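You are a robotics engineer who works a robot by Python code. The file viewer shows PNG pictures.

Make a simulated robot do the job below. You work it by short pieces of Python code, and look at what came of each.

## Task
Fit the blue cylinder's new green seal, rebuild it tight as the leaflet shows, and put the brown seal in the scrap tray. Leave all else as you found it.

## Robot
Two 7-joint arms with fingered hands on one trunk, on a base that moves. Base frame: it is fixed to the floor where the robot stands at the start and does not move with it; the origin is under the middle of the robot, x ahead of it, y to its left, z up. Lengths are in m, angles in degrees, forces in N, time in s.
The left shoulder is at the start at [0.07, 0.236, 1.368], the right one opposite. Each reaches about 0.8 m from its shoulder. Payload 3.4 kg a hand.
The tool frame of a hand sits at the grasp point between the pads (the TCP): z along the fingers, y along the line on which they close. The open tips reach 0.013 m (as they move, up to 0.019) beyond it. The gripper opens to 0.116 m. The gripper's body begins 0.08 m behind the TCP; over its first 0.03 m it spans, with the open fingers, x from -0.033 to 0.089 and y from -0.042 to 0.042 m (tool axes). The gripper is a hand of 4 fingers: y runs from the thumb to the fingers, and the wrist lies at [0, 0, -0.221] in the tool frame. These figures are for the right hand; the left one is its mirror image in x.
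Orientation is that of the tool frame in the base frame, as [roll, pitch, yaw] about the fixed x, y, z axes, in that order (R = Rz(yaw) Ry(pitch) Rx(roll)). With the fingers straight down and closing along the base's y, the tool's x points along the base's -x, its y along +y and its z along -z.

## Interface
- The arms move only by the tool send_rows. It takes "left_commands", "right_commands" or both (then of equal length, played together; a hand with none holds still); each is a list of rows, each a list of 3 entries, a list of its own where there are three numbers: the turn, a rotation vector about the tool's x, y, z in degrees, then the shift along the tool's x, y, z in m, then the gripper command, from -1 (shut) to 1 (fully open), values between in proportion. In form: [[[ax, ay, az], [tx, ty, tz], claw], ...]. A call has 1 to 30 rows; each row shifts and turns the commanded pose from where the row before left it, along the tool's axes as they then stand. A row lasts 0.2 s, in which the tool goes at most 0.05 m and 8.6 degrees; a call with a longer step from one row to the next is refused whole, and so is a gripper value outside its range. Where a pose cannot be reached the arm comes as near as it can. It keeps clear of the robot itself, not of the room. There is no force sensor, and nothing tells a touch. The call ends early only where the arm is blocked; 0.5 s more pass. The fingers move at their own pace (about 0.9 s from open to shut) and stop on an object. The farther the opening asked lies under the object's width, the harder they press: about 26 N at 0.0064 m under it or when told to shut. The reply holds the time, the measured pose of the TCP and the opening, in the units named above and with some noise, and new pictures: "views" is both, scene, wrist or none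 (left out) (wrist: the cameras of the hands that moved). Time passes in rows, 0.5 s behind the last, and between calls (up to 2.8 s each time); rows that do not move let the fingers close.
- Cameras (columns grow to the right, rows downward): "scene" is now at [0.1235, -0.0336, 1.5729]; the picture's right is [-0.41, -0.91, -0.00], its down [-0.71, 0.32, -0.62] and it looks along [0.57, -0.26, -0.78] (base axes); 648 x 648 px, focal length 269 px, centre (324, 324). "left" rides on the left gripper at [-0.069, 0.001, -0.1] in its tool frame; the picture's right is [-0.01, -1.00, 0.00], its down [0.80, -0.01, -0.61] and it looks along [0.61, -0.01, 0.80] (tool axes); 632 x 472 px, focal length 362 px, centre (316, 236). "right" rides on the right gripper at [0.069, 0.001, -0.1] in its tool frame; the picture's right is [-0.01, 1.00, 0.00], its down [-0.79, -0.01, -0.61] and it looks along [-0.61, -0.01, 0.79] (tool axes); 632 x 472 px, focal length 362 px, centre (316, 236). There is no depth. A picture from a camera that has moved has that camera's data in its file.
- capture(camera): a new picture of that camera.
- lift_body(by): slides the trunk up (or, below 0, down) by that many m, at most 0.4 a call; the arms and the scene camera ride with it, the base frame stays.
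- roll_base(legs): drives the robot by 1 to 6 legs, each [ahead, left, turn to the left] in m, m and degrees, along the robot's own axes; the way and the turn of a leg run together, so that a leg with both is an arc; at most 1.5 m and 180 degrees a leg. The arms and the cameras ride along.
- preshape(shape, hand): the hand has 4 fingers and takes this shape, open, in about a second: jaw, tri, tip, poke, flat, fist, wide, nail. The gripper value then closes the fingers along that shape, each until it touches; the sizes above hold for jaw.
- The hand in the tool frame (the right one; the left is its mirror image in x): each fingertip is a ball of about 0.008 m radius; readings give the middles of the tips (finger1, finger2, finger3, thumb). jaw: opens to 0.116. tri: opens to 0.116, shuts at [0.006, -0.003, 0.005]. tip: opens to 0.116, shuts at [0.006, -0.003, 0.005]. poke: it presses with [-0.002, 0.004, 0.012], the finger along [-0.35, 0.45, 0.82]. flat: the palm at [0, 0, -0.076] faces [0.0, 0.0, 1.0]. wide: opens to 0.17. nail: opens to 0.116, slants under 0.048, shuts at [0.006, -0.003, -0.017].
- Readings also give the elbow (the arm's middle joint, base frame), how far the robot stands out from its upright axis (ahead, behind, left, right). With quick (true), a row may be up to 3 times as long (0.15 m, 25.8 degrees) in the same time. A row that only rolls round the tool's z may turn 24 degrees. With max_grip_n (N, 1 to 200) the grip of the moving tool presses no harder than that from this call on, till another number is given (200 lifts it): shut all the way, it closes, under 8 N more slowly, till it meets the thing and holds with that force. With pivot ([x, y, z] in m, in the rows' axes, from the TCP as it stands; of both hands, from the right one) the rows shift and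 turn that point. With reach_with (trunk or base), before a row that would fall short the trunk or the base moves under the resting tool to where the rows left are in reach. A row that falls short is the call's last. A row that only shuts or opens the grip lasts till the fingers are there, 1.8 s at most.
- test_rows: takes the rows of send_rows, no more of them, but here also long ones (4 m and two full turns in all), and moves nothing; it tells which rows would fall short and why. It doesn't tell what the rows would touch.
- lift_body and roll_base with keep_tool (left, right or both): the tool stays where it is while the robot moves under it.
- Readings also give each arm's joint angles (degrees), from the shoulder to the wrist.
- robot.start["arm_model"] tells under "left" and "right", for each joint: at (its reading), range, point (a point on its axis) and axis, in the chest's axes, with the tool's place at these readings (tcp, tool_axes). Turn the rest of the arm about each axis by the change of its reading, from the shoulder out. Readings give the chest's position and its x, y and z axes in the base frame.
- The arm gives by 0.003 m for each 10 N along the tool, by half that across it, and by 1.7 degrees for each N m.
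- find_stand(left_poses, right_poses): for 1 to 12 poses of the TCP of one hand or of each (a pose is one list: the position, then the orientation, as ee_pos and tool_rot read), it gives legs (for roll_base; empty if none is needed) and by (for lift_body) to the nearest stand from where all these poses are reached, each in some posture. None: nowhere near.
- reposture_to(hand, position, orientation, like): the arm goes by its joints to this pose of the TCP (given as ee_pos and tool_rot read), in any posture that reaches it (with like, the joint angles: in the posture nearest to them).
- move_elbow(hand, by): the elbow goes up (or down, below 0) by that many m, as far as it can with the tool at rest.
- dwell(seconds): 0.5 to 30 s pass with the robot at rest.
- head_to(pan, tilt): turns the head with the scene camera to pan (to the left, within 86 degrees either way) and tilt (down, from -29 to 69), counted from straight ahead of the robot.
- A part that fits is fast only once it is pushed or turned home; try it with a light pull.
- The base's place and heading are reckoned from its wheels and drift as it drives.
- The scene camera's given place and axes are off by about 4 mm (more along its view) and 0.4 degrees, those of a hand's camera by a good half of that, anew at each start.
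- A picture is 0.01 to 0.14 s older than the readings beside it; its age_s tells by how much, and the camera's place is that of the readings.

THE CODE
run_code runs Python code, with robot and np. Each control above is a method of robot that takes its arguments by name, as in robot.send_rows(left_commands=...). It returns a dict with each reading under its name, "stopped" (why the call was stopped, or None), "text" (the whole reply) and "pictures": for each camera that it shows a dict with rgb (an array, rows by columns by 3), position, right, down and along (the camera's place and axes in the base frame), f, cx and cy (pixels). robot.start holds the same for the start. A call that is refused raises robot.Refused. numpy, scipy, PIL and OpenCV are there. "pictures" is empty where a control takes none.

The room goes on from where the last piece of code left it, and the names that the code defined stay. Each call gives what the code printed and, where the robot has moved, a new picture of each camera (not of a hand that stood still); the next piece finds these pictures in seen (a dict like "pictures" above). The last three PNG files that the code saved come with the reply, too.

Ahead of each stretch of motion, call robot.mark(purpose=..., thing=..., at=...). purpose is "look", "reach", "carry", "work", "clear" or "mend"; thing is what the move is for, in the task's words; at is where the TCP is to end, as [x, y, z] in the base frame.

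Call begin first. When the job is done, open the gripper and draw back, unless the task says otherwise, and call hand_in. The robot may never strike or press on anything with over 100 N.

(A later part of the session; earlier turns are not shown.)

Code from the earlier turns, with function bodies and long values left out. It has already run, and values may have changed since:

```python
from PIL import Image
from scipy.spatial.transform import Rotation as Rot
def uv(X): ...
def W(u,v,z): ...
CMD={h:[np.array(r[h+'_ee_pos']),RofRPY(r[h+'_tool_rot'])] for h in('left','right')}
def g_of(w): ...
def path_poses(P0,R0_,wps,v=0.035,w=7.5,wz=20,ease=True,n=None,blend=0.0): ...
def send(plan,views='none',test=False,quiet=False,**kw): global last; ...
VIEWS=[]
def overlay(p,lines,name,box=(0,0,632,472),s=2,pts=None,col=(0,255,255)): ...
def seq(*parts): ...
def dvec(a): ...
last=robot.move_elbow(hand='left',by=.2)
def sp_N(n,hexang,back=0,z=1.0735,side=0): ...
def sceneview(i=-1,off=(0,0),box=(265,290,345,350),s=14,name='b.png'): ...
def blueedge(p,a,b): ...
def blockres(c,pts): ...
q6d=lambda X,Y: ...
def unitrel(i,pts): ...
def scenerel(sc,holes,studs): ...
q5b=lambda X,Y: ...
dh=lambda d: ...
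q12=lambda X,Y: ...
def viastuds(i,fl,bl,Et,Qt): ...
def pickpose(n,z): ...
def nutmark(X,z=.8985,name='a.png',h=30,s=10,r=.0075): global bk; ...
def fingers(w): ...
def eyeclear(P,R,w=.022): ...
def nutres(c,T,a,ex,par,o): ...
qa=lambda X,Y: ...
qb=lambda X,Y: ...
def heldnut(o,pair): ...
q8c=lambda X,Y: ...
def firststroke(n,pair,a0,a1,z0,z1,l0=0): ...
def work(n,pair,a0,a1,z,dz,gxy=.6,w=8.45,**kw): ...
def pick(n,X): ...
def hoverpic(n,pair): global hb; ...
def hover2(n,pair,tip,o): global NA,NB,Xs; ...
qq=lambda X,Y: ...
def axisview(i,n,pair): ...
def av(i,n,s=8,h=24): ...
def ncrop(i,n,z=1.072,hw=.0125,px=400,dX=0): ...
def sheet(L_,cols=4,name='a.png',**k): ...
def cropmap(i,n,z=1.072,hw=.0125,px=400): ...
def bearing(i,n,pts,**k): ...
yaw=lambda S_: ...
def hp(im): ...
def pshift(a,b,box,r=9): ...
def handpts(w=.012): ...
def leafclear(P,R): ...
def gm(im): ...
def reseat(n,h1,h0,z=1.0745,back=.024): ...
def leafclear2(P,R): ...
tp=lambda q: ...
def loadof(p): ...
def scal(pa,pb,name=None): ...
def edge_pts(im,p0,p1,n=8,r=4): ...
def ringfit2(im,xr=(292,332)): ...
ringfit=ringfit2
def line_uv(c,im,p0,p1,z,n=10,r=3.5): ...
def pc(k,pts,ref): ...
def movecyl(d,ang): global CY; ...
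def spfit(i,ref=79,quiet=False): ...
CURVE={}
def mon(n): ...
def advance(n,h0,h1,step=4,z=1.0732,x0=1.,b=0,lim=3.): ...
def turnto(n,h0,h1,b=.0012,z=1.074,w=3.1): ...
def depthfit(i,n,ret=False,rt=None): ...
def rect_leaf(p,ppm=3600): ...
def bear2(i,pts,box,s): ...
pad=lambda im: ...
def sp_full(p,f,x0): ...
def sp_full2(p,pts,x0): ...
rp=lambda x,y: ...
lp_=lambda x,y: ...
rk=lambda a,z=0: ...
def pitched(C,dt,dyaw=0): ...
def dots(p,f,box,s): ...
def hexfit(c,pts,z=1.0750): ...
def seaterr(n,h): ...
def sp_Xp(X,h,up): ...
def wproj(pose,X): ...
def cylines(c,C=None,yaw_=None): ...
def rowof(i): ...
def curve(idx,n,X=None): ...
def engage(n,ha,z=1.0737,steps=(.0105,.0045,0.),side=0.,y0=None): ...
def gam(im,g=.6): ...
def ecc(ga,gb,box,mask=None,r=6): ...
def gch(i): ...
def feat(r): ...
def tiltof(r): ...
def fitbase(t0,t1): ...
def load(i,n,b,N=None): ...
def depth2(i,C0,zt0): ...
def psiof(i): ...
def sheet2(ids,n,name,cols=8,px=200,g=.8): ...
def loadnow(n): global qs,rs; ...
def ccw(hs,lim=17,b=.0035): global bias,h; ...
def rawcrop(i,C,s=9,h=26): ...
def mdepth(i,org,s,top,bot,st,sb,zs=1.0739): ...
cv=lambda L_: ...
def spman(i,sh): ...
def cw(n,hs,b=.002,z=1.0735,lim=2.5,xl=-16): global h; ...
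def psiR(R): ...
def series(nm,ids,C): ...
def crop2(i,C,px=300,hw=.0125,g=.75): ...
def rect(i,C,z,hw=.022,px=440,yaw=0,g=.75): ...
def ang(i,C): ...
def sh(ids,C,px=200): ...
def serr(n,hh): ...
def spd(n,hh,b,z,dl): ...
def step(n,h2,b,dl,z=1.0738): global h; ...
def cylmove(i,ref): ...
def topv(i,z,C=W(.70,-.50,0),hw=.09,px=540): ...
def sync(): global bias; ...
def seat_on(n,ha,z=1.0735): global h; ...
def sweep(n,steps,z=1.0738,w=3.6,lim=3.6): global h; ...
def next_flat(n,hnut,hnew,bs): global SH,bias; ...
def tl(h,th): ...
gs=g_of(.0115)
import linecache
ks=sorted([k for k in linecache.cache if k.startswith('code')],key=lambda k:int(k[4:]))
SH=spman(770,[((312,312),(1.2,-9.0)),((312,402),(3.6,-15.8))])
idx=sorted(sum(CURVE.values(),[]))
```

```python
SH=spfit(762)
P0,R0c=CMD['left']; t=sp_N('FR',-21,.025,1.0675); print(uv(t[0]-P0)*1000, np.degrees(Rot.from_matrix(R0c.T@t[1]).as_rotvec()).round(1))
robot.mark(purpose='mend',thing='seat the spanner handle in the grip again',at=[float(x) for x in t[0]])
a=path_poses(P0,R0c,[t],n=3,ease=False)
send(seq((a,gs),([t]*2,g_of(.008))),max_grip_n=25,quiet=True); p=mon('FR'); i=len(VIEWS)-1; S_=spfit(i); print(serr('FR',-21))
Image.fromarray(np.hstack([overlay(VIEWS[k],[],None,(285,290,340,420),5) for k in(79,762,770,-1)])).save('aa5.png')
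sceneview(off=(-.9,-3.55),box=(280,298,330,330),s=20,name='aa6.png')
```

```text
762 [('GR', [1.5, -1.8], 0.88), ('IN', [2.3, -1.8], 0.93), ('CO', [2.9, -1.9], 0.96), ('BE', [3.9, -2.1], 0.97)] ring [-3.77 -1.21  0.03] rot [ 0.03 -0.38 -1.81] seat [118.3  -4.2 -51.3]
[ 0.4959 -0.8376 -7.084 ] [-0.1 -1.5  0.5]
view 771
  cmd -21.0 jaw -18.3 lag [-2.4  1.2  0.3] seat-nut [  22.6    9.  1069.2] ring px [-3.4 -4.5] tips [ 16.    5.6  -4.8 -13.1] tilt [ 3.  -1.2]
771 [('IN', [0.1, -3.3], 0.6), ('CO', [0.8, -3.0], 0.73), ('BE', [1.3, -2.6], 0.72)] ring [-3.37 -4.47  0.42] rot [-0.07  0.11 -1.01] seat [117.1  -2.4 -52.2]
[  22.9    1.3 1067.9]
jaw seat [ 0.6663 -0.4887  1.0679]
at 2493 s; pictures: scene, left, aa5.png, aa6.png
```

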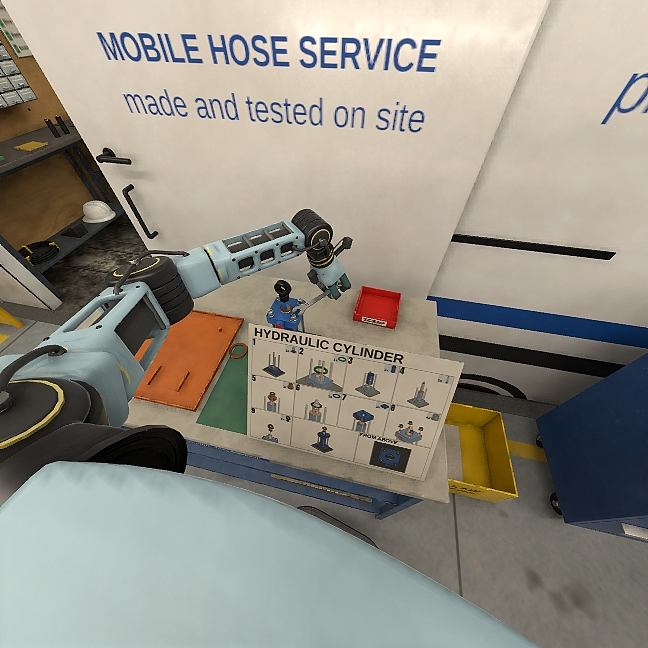

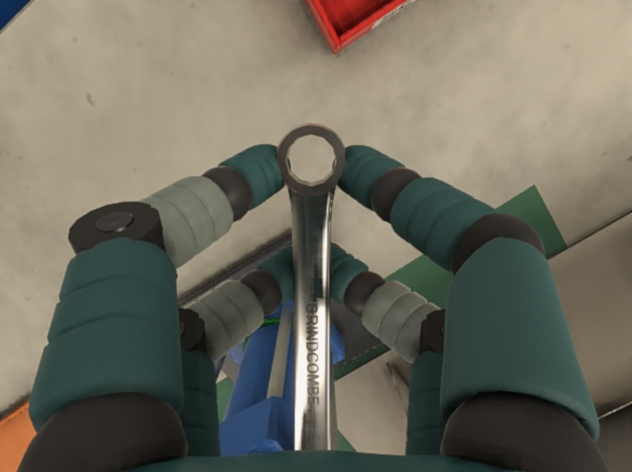

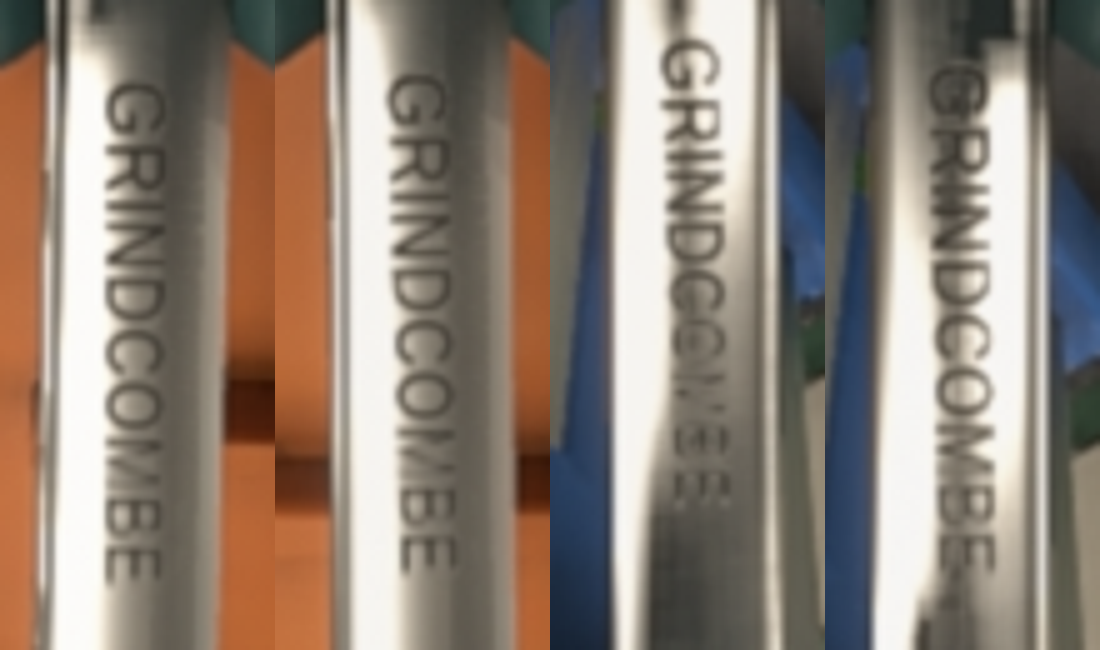

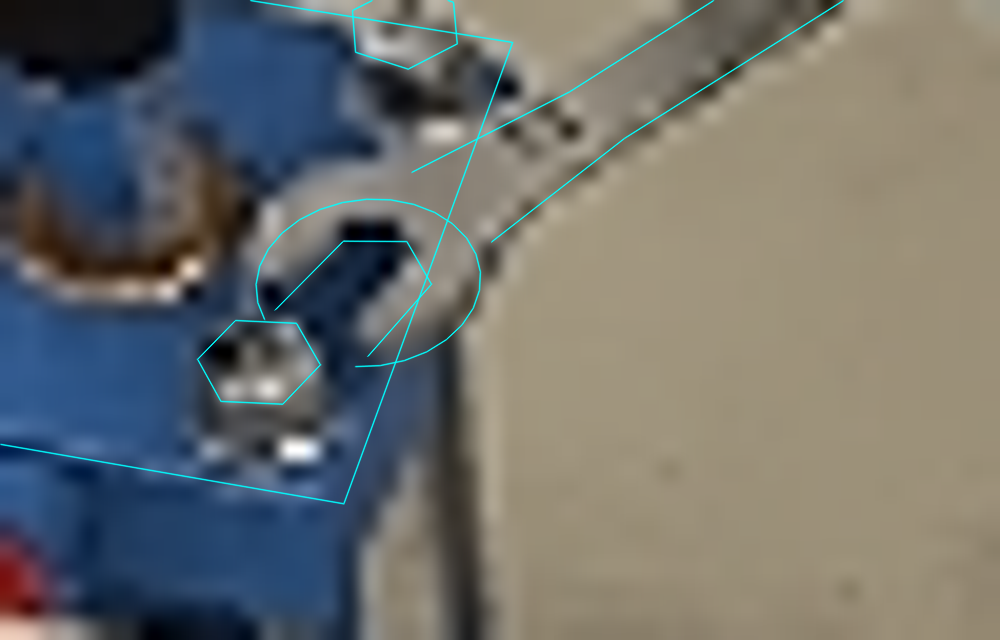

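```python
SH=spfit(771); sync()
robot.mark(purpose='work',thing='tighten the front-right flange nut with the spanner',at=[float(x) for x in sp_N('FR',-21)[0]])
t=sp_N('FR',-21,.023,1.0742); gs=g_of(.0115)
send(seq((path_poses(*CMD['left'],[t],n=2,ease=False),gs)),max_grip_n=45,quiet=True); p=mon('FR'); i=len(VIEWS)-1; S_=spfit(i); print(serr('FR',-21))
Image.fromarray(np.hstack([overlay(VIEWS[k],[],None,(285,290,340,420),5) for k in(79,762,771,-1)])).save('aa7.png')
sceneview(off=(-.9,-3.55),box=(280,298,330,330),s=20,name='aa8.png')
```

```text
771 [('IN', [0.1, -3.3], 0.6), ('CO', [0.8, -3.0], 0.73), ('BE', [1.3, -2.6], 0.72)] ring [-3.37 -4.47  0.42] rot [-0.07  0.11 -1.01] seat [117.1  -2.4 -52.2]
bias [0.5 2.2 0.9]
view 772
  cmd -21.0 jaw -18.6 lag [ 0.1  0.3 -1. ] seat-nut [  22.7    4.9 1069.3] ring px [-5.  -4.9] tips [ 18.4   8.5  -5.1 -14. ] tilt [ 3.  -1.2]
772 [('GR', [0.2, -6.6], 0.54), ('IN', [1.1, -7.0], 0.69), ('CO', [2.0, -7.3], 0.67), ('BE', [2.7, -8.0], 0.59)] ring [-5.02 -4.92  0.19] rot [-0.05 -1.49 -1.75] seat [118.3  -3.7 -48. ]
[  23.2    0.3 1073.7]
jaw seat [ 0.6663 -0.4898  1.0737]
at 2494 s; pictures: scene, left, aa7.png, aa8.png
```

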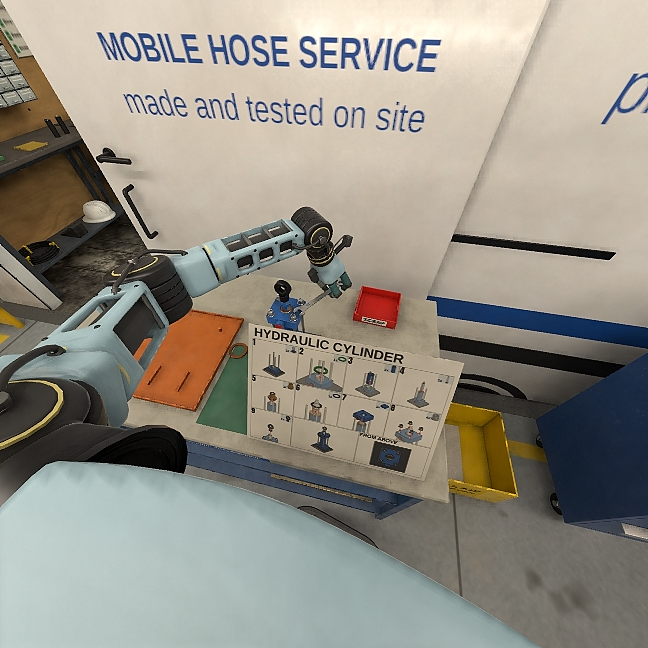

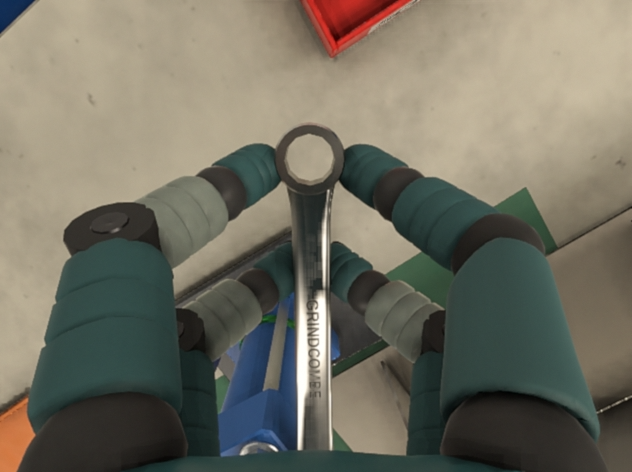

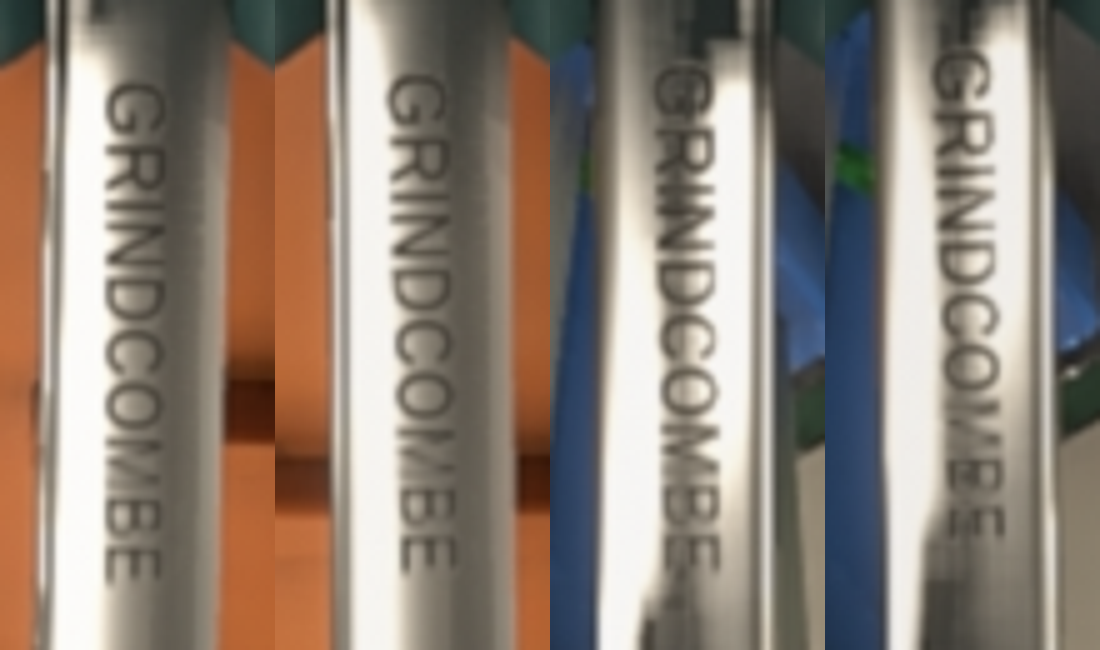

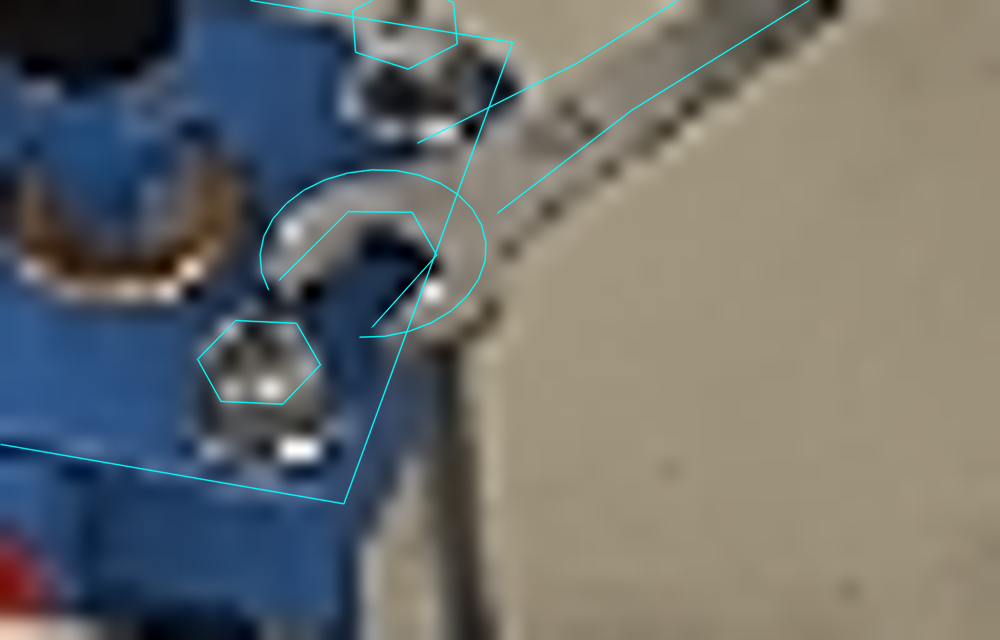

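```python
t=sp_N('FR',-21,.024,1.0672)
robot.mark(purpose='mend',thing='seat the spanner handle in the grip again',at=[float(x) for x in t[0]])
send(seq((path_poses(*CMD['left'],[t],n=2,ease=False),gs),([t],g_of(.0067))),max_grip_n=18,quiet=True); print(np.round(np.array(last['left_fingertips'])*1000,1).tolist() if not isinstance(last['left_fingertips'],dict) else last['left_fingertips'],last['left_grip_width'])
gs=g_of(.0099); t=sp_N('FR',-21,.024,1.0752)
send(seq((path_poses(*CMD['left'],[t],n=2,ease=False),gs)),max_grip_n=45,quiet=True); p=mon('FR'); i=len(VIEWS)-1; S_=spfit(i); print(serr('FR',-21),last['left_grip_width'])
Image.fromarray(np.hstack([overlay(VIEWS[k],[],None,(285,290,340,420),5) for k in(79,762,771,-1)])).save('aa9.png')
sceneview(off=(-.9,-3.55),box=(280,298,330,330),s=20,name='ab1.png')
```

```text
[[-18.7, 16.2, 4.8], [19.3, 6.1, 0.8], [19.5, -3.3, 1.4], [-18.9, -12.7, 3.8]] 0.0121
view 773
  cmd -21.0 jaw -18.3 lag [1.4 1.4 0.8] seat-nut [  24.8    5.6 1073.5] ring px [-3.9 -4.3] tips [ 16.2   7.1  -5.3 -12.7] tilt [ 2.9 -1.2]
773 [('GR', [1.1, -4.9], 0.62), ('IN', [2.1, -5.2], 0.65), ('CO', [3.1, -5.4], 0.59), ('BE', [4.1, -5.8], 0.8)] ring [-3.88 -4.29  0.35] rot [-0.23 -0.97 -1.79] seat [118.   -4.3 -49.5]
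[  25.7    0.9 1076.3] 0.0114
jaw seat [ 0.6688 -0.4901  1.0763]
at 2497 s; pictures: scene, aa9.png, ab1.png
```

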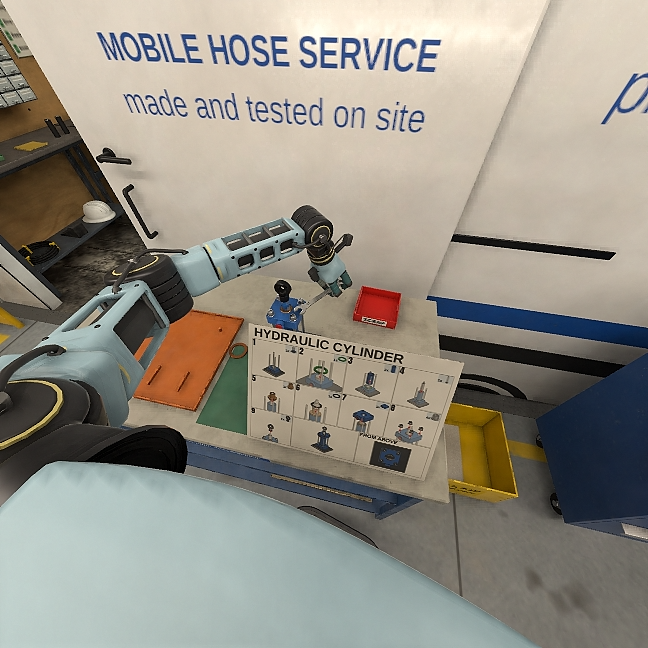

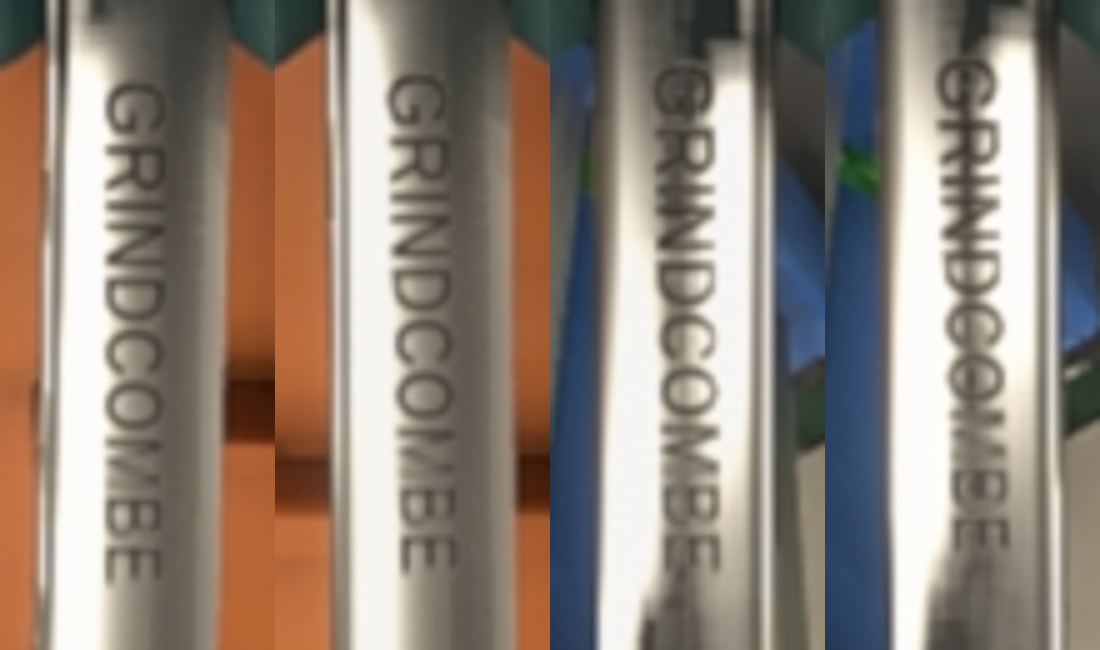

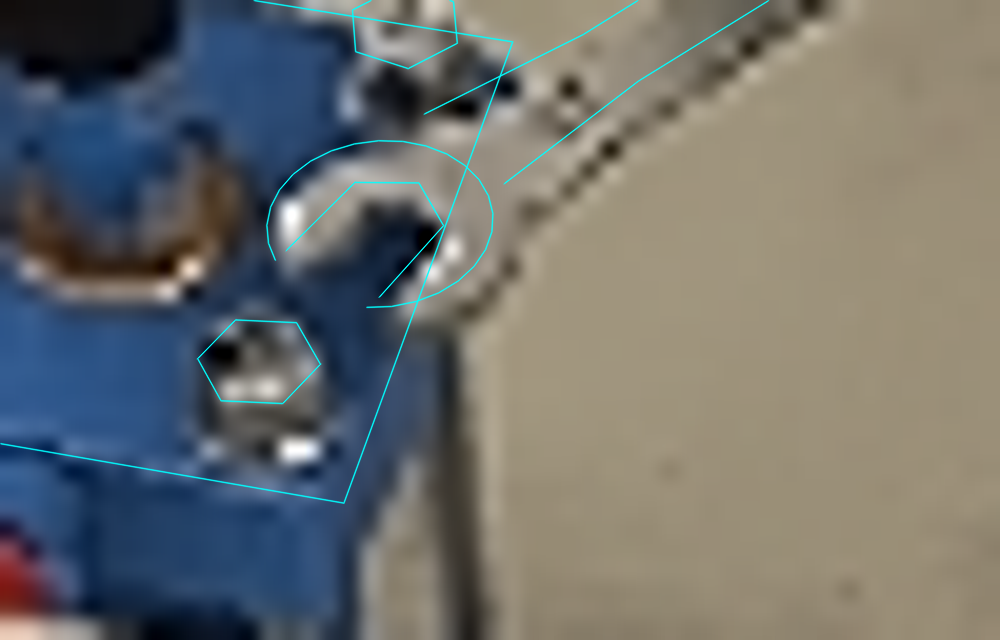

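```python
SH=spfit(773); print(serr('FR',-21)); sync()
sceneview(off=(-.9,-3.55),box=(280,298,330,330),s=20,name='ab2.png')
```

```text
773 [('GR', [1.1, -4.9], 0.62), ('IN', [2.1, -5.2], 0.65), ('CO', [3.1, -5.4], 0.59), ('BE', [4.1, -5.8], 0.8)] ring [-3.88 -4.29  0.35] rot [-0.23 -0.97 -1.79] seat [118.   -4.3 -49.5]
[  25.4   -1.  1073.5]
bias [2.4 2.4 2. ]
jaw seat [ 0.6678 -0.4918  1.0735]
at 2497 s; pictures: ab2.png
```

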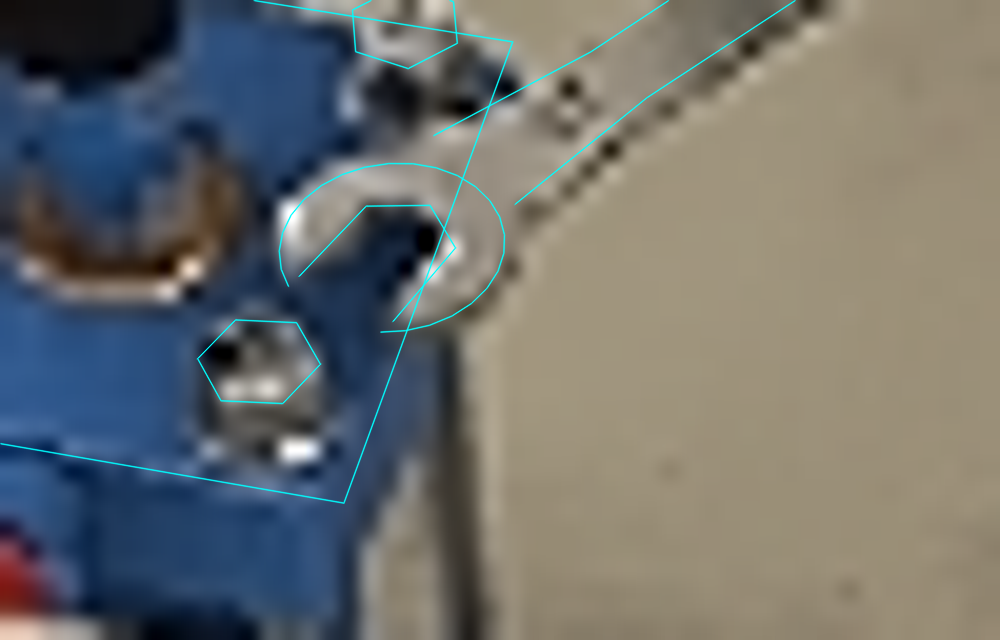

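```python
robot.mark(purpose='work',thing='tighten the front-right flange nut with the spanner',at=[float(x) for x in sp_N('FR',-84)[0]])
bias=W(.0017,.002,.0012)
if seat_on('FR',-21,z=1.0738): sweep('FR',((-32,.0025,0),(-45,.0025,0),(-58,.0025,0),(-71,.0025,0),(-84,.0025,0)),z=1.0738,w=3.6,lim=1.5)
sceneview(off=(-.9,-3.55),box=(280,298,330,330),s=20,name='ab3.png')
```

```text
view 774
  cmd -21.0 jaw -19.3 lag [-0.4  2.  -0.1] seat-nut [   8.6    3.8 1071.6] ring px [-2.3 -3.3] tips [ 16.2   6.   -5.9 -13.5] tilt [ 2.8 -1.1]
[   9.7    2.  1073.9]
view 775
  cmd -21.0 jaw -20.1 lag [ 0.6  1.3 -0.2] seat-nut [   2.6    0.7 1071.1] ring px [-2.9 -3.8] tips [ 16.2   6.5  -5.9 -13.5] tilt [ 3.  -1.3]
[   3.     1.1 1073.8]
view 776
  cmd -32.0 jaw -31.3 lag [-0.1  0.7  0.1] seat-nut [   2.1    0.4 1070.9] ring px [-2.3 -2.8] tips [ 16.2   6.5  -5.9 -13.5] tilt [ 2.8 -1.1]
   load (-31.3, 0.03, -0.17, -2.3)
view 777
  cmd -45.0 jaw -44.2 lag [ 0.8  1.3 -1.4] seat-nut [   2.9    1.2 1070.9] ring px [-2.4 -2.9] tips [ 16.2   4.9  -5.9 -13.5] tilt [ 2.8 -1. ]
   load (-44.2, 0.09, -0.28, -2.4)
view 778
  cmd -58.0 jaw -56.9 lag [0.8 1.8 0.7] seat-nut [   3.2    1.7 1071.2] ring px [-2.7 -3.8] tips [ 16.2   4.9  -5.9 -13.5] tilt [ 2.8 -1.2]
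   load (-56.9, 0.07, -0.09, -2.7)
view 779
  cmd -71.0 jaw -70.6 lag [ 1.8 -0.1  0.5] seat-nut [   3.8    0.1 1071.4] ring px [-2.4 -2.5] tips [ 16.2   7.3  -5.9 -13.5] tilt [ 2.7 -1. ]
   load (-70.6, -0.01, -0.29, -2.4)
view 780
  cmd -84.0 jaw -83.2 lag [ 0.1  0.8 -0.8] seat-nut [   2.4    1.1 1070. ] ring px [-2.4 -3.3] tips [ 16.2   7.3  -5.9 -13.5] tilt [ 2.6 -1.3]
   load (-83.2, 0.01, 0.04, -2.4)
jaw seat [ 0.6448 -0.4844  1.0732]
at 2506 s; pictures: scene, left, ab3.png
```

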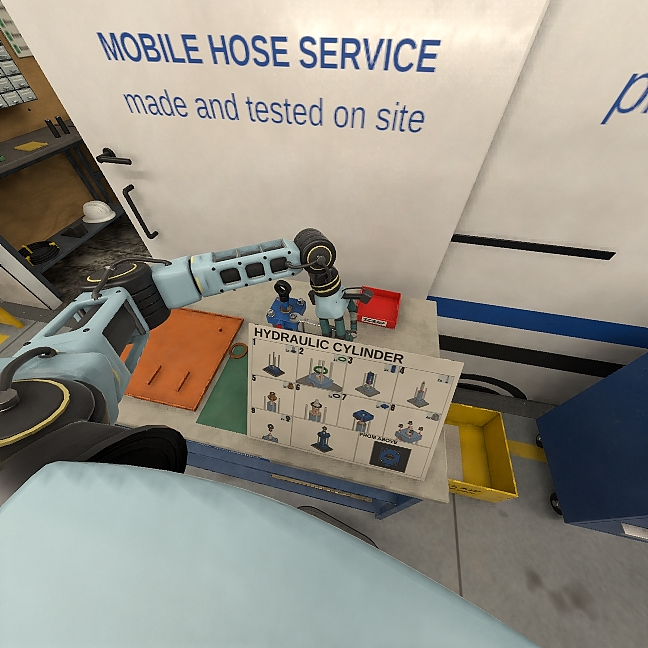

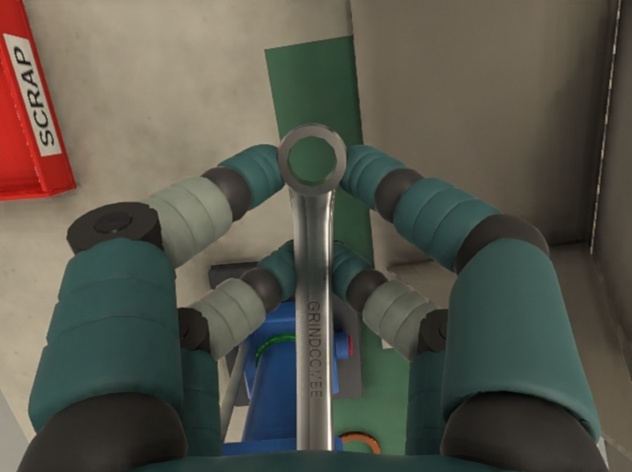

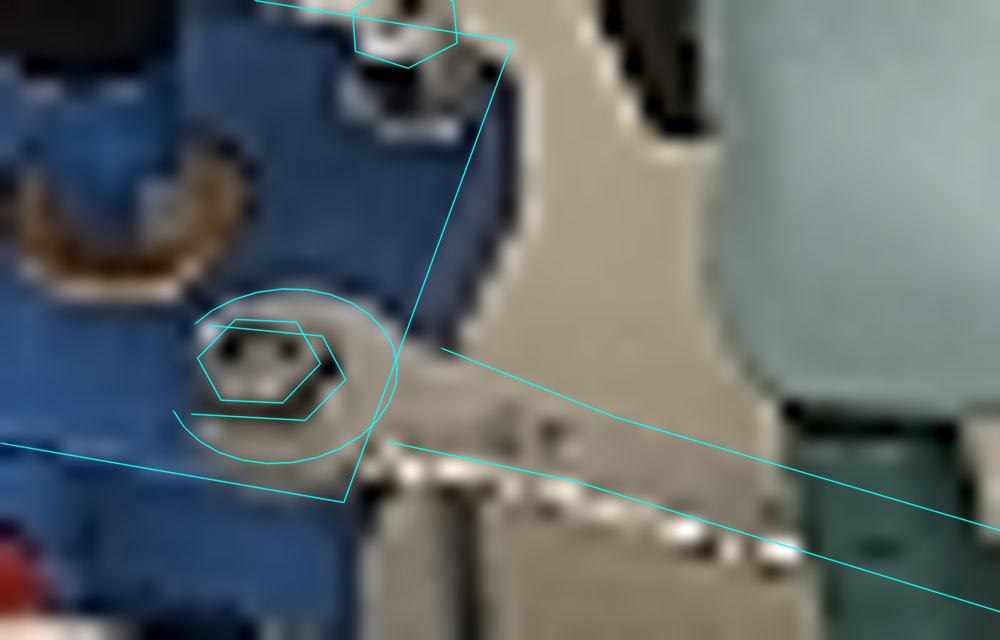

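```python
SH=spfit(780)
bias=W(.0005,0,0)
S_=next_flat('FR',-81,-20.5,W(.002,.002,.0005)); SH=S_; print(serr('FR',-20.5))
Image.fromarray(np.hstack([overlay(VIEWS[k],[],None,(285,290,340,420),5) for k in(79,773,780,-1)])).save('ab4.png')
sceneview(off=(-.9,-3.55),box=(280,298,330,330),s=20,name='ab5.png')
```

```text
780 [('GR', [2.1, -5.9], 0.54), ('IN', [2.8, -6.4], 0.65), ('CO', [3.3, -7.1], 0.61), ('BE', [-5.6, -9.2], 0.51)] ring [-2.36 -3.33 -0.01] rot [ 0.22 -2.35 -1.56] seat [119.2  -3.9 -46.5]
view 781
  cmd -20.5 jaw -19.2 lag [ 0.8 -2.8  0.9] seat-nut [  24.8    3.3 1075.2] ring px [-2.3 -3. ] tips [ 16.2   7.3  -5.9 -13.5] tilt [ 3.  -1.3]
781 [('GR', [1.9, -6.0], 0.61), ('IN', [3.0, -6.7], 0.61), ('CO', [3.7, -7.5], 0.56), ('BE', [4.0, -8.8], 0.62)] ring [-2.26 -3.01  0.26] rot [-0.03 -2.25 -1.56] seat [119.3  -4.  -46.4]
[  24.9   -3.2 1075.2]
jaw seat [ 0.6667 -0.4934  1.0752]
at 2509 s; pictures: scene, left, ab4.png, ab5.png
```

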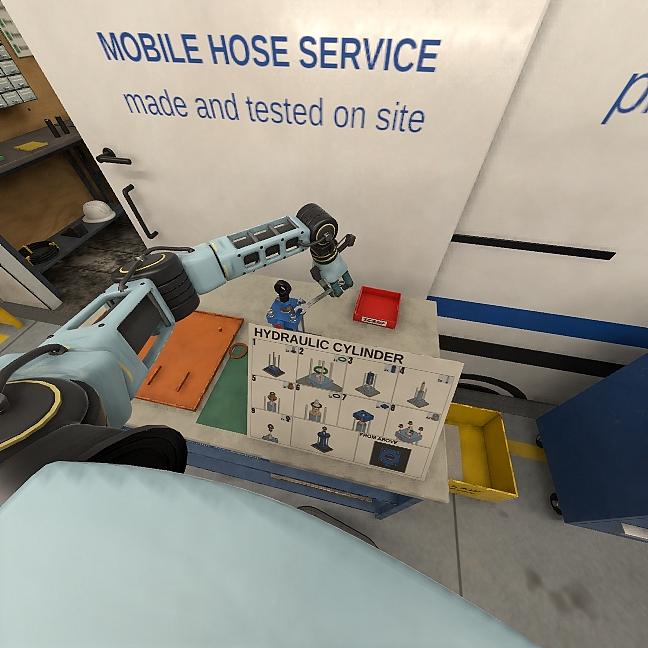

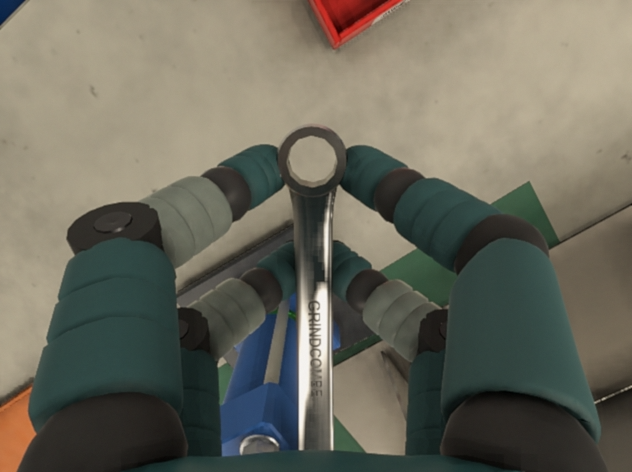

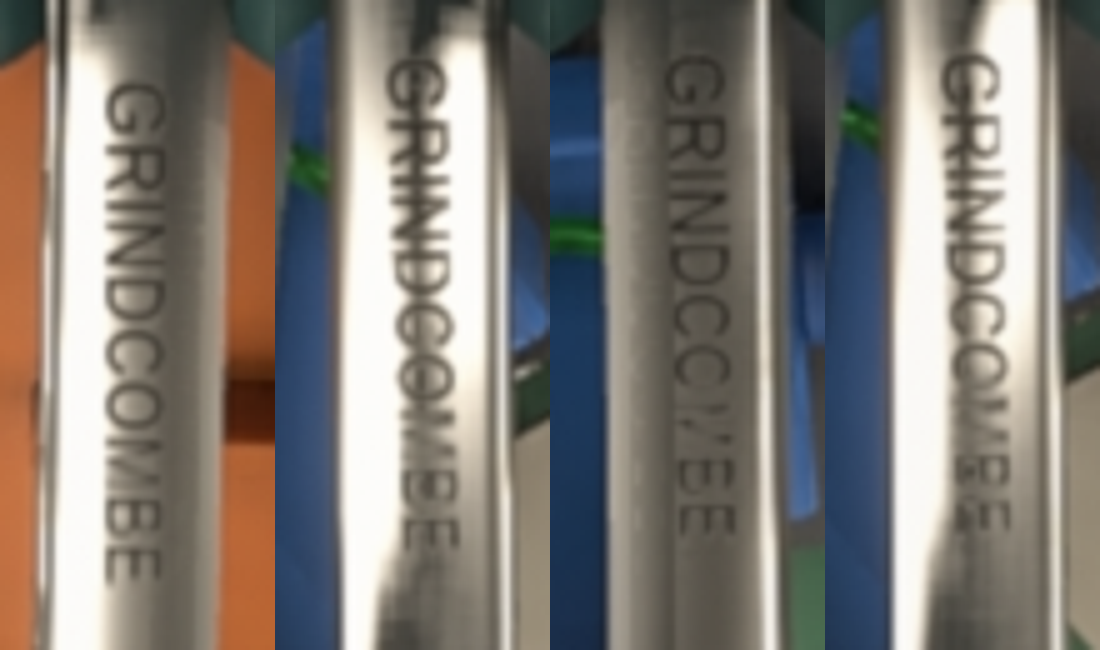

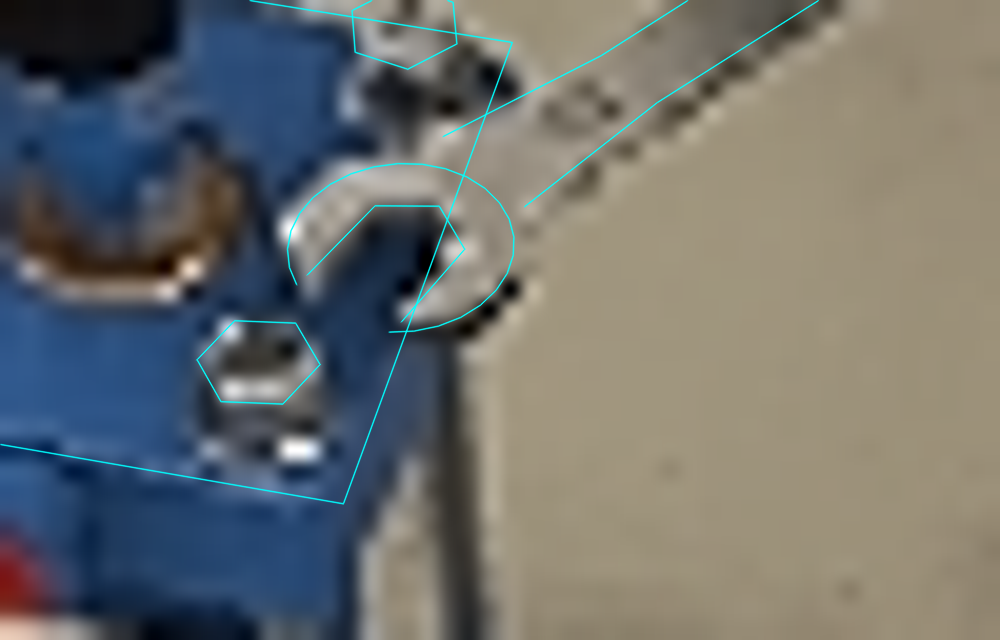

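```python
sync(); bias=bias+dvec(-20.5+90)*.0008
if seat_on('FR',-20.5,z=1.0738): sweep('FR',((-30,.0025,0),(-39,.0025,0),(-48,.0025,0),(-57,.0025,0),(-66,.0025,0),(-75,.0025,0),(-84,.0025,0)),z=1.0738,w=3.1,lim=1.2)
sceneview(off=(-.9,-3.55),box=(280,298,330,330),s=20,name='ab6.png')
```

```text
bias [ 0.9 -0.9  1.8]
view 782
  cmd -20.5 jaw -18.8 lag [-1.1  1.5  0.4] seat-nut [   8.1    3.3 1074.3] ring px [-2.3 -2.9] tips [ 16.2   7.3  -5.9 -13.5] tilt [ 2.9 -1.1]
[   8.7    1.3 1074.5]
view 783
  cmd -20.5 jaw -19.4 lag [-1.2  1.3  0. ] seat-nut [   1.1    0.9 1074. ] ring px [-2.3 -3.8] tips [ 16.2   7.3  -5.9 -13.5] tilt [ 3.3 -1.6]
[   1.1    1.1 1074.4]
view 784
  cmd -30.0 jaw -28.7 lag [-2.1  0.8 -1.7] seat-nut [   0.8    0.1 1073. ] ring px [-5.3 -4.2] tips [ 16.5   7.3  -5.9 -13.3] tilt [ 3.  -1.2]
   load (-28.7, 0.12, 0.03, -5.3)
view 785
  cmd -39.0 jaw -37.7 lag [-1.4  1.1 -0.7] seat-nut [   1.3    0.6 1073.6] ring px [-4.7 -3.4] tips [ 16.3   7.3  -5.9 -12.8] tilt [ 3.  -1.3]
   load (-37.7, 0.13, 0.09, -4.7)
view 786
  cmd -48.0 jaw -47.0 lag [-1.4  0.5 -0.2] seat-nut [   1.     0.6 1073.9] ring px [-3.8 -2.8] tips [ 16.3   6.3  -5.9 -13. ] tilt [ 3.  -1.4]
   load (-47.0, 0.16, 0.17, -3.8)
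view 787
  cmd -57.0 jaw -55.5 lag [-1.1  1.7  0.3] seat-nut [   1.3    0.6 1074. ] ring px [-4.4 -2.7] tips [ 16.3   6.3  -4.7 -13. ] tilt [ 2.9 -1.1]
   load (-55.5, 0.17, -0.16, -4.4)
view 788
  cmd -66.0 jaw -64.7 lag [-0.9  1.3 -0.3] seat-nut [   1.2    1.1 1072.9] ring px [-4.5 -1.6] tips [ 16.3   6.3  -4.7 -13. ] tilt [ 2.8 -0.9]
   load (-64.7, 0.09, -0.39, -4.5)
view 789
  cmd -75.0 jaw -74.8 lag [-1.  -1.7  0. ] seat-nut [   1.2   -0.6 1073.6] ring px [-3.9 -2.2] tips [ 16.3   6.3  -4.7 -13. ] tilt [ 2.9 -1. ]
   load (-74.8, 0.19, -0.32, -3.9)
view 790
  cmd -84.0 jaw -83.0 lag [0.  0.6 0.7] seat-nut [   2.3    0.5 1074.2] ring px [-3.7 -2.2] tips [ 16.3   6.3  -4.7 -13. ] tilt [ 2.8 -0.9]
   load (-83.0, 0.06, -0.4, -3.7)
jaw seat [ 0.6445 -0.4842  1.0745]
at 2520 s; pictures: scene, left, ab6.png
```

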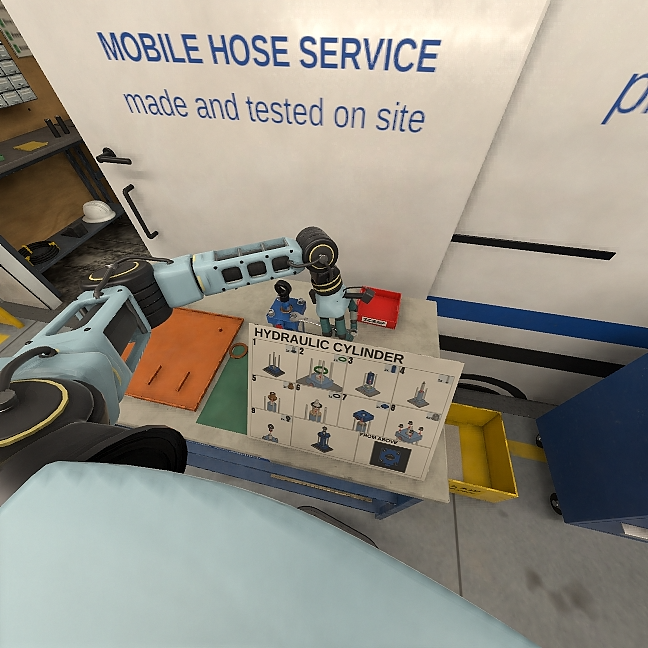

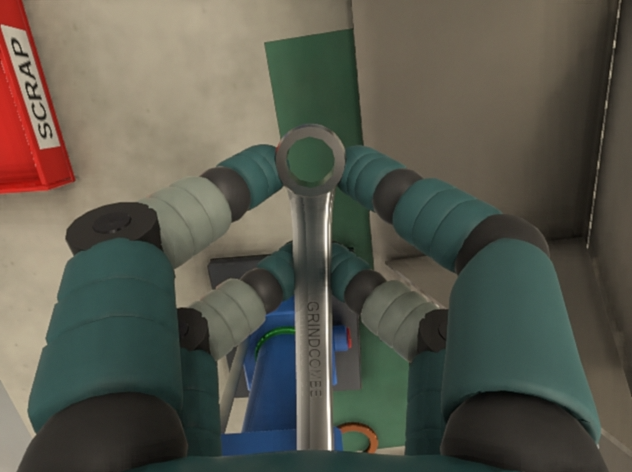

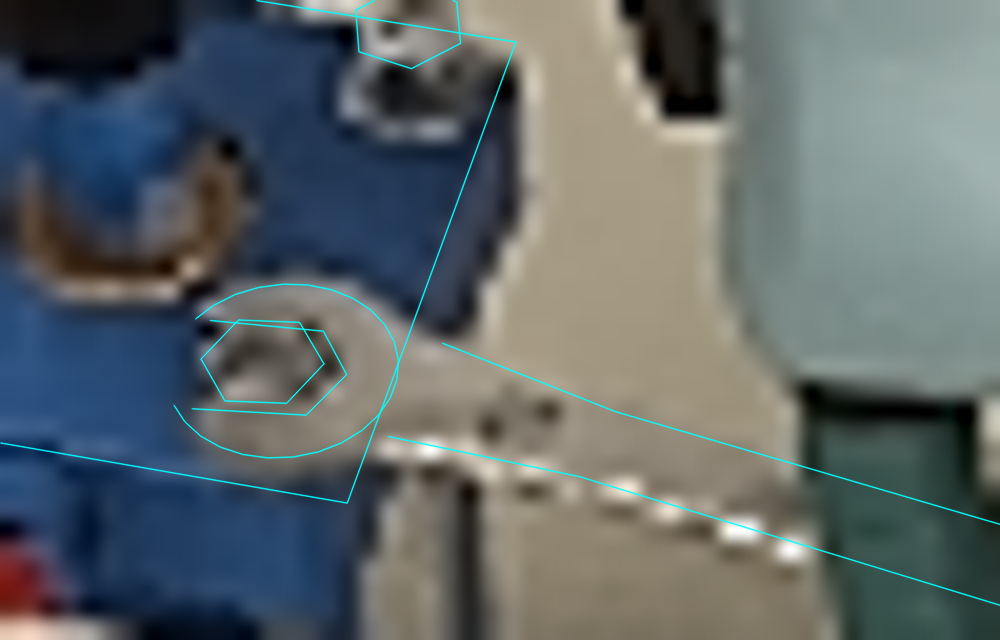

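```python
def flat(hnut,hnew,steps,lim=1.2,w=3.1):
    global SH,bias
    bias=W(.0005,0,.0005)
    S_=next_flat('FR',hnut,hnew,W(.0012,.0002,.0016))
    if np.linalg.norm(S_['nut']-SH['nut'])>.003: print('grip changed / poor fit'); return False
    SH=S_; print(serr('FR',hnew)); sync(); bias=bias-dvec(hnew)*.001+dvec(hnew+90)*.001
    return seat_on('FR',hnew,z=1.0738) and sweep('FR',[(x,.0025,0) for x in steps],z=1.0738,w=w,lim=lim)
ok=flat(-81,-20.5,(-30,-39,-48,-57,-66,-75,-84)); print(ok)
sceneview(off=(-.9,-3.55),box=(280,298,330,330),s=20,name='ab7.png')
```

```text
view 791
  cmd -20.5 jaw -17.7 lag [2.2 1.2 0.8] seat-nut [  26.4    7.1 1076.2] ring px [-3.9 -3. ] tips [ 16.3   6.3  -6.5 -13. ] tilt [ 3.  -1.3]
791 [('GR', [1.0, -5.2], 0.66), ('IN', [2.1, -5.9], 0.65), ('CO', [3.0, -6.7], 0.6), ('BE', [3.8, -7.7], 0.73)] ring [-3.92 -2.97  0.32] rot [-0.17 -1.95 -1.77] seat [119.   -4.2 -47.3]
[  27.4    0.  1076.2]
bias [ 3.5 -0.5  2.9]
view 792
  cmd -20.5 jaw -20.3 lag [ 3.  -2.1 -1.3] seat-nut [  12.9    2.8 1072.6] ring px [-3.1 -5.6] tips [ 16.3   6.3  -5.5 -13. ] tilt [ 4.1 -2.4]
[  12.    -2.4 1072.6]
CHECK
False
jaw seat [ 0.6549 -0.4882  1.0726]
at 2525 s; pictures: scene, left, ab7.png
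```

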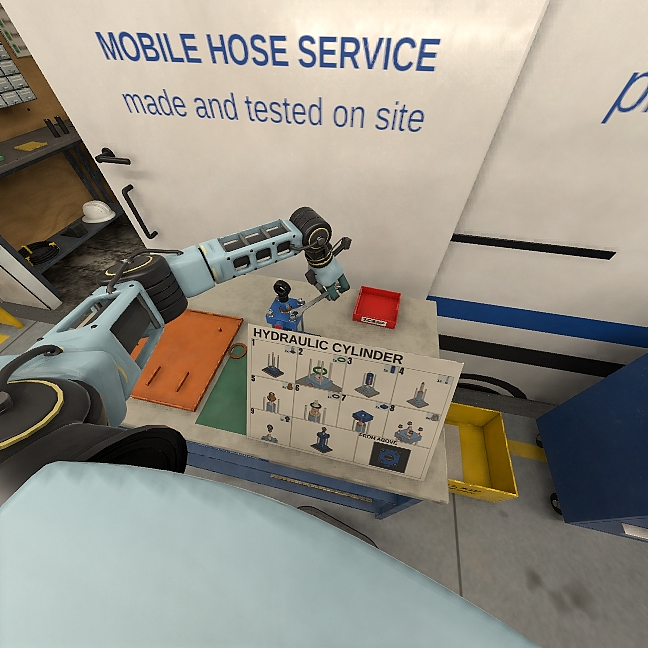

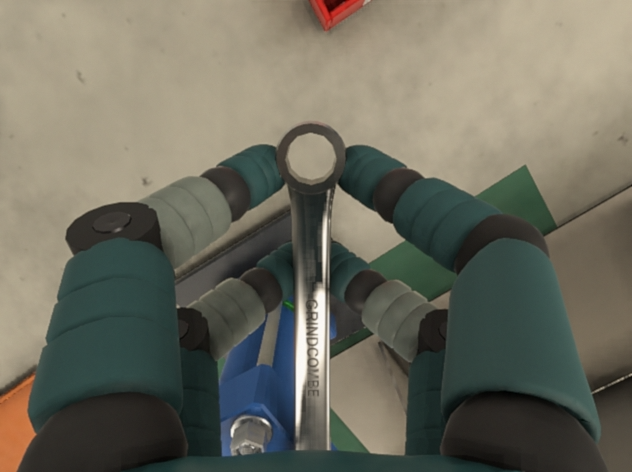

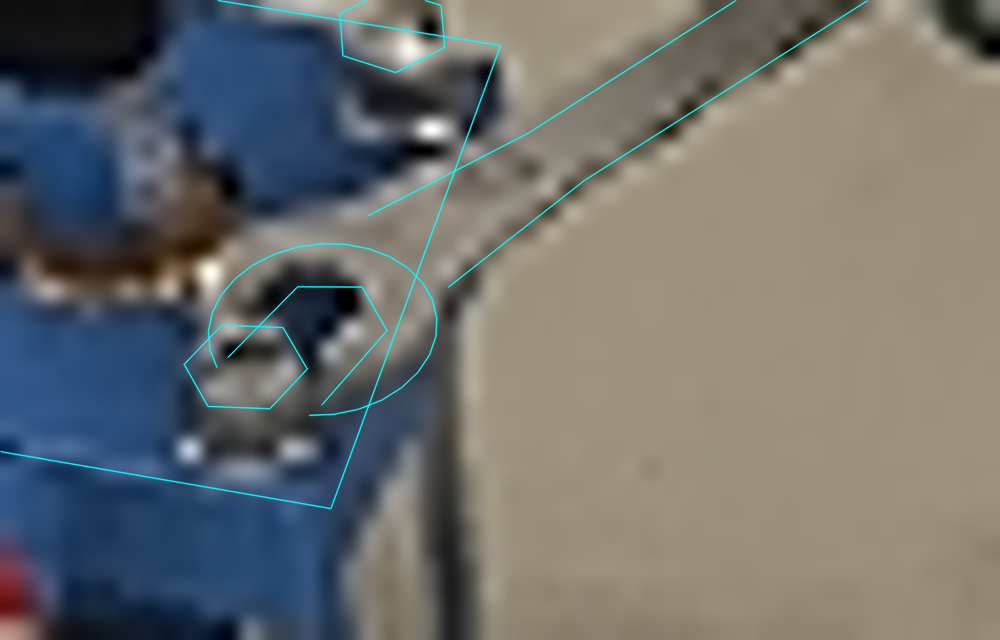

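```python
def sc_crop(i,box=(282,302,312,328),s=16): 
    return np.array(Image.fromarray(np.clip(VIEWS[i]['scene']['rgb'],0,255).astype(np.uint8)).crop(box).resize(((box[2]-box[0])*s,(box[3]-box[1])*s),Image.BICUBIC))
Image.fromarray(np.vstack([np.hstack([sc_crop(i) for i in (773,781,791)]),np.hstack([sc_crop(i) for i in (774,782,792)])])).save('ab8.png')
Image.fromarray(np.hstack([overlay(VIEWS[k],[],None,(210,280,370,470),3) for k in(774,782,791,792)])).save('ab9.png')
for i in (773,774,781,782,791,792): r=rowof(i); print(i,np.round(r['left_joint angles'],1),np.round(r['left_elbow'],3) if 'left_elbow' in r else '')
```

```text
773 [  66.4   40.8  -69.    75.7 -111.2   70.7  -81. ] [ 0.391 -0.422  1.283]
774 [  65.6   43.5  -69.2   79.9 -110.9   71.5  -80.3] [ 0.384 -0.41   1.282]
781 [  67.7   38.8  -69.8   73.2 -111.3   73.1  -81.2] [ 0.392 -0.435  1.288]
782 [  66.3   42.6  -69.3   78.6 -110.7   73.1  -79.8] [ 0.387 -0.412  1.286]
791 [  67.7   38.8  -69.8   73.2 -111.3   73.1  -81.2] [ 0.392 -0.435  1.288]
792 [  66.3   42.6  -69.3   78.6 -110.7   73.1  -79.8] [ 0.387 -0.412  1.286]
at 2525 s; pictures: ab8.png, ab9.png
```

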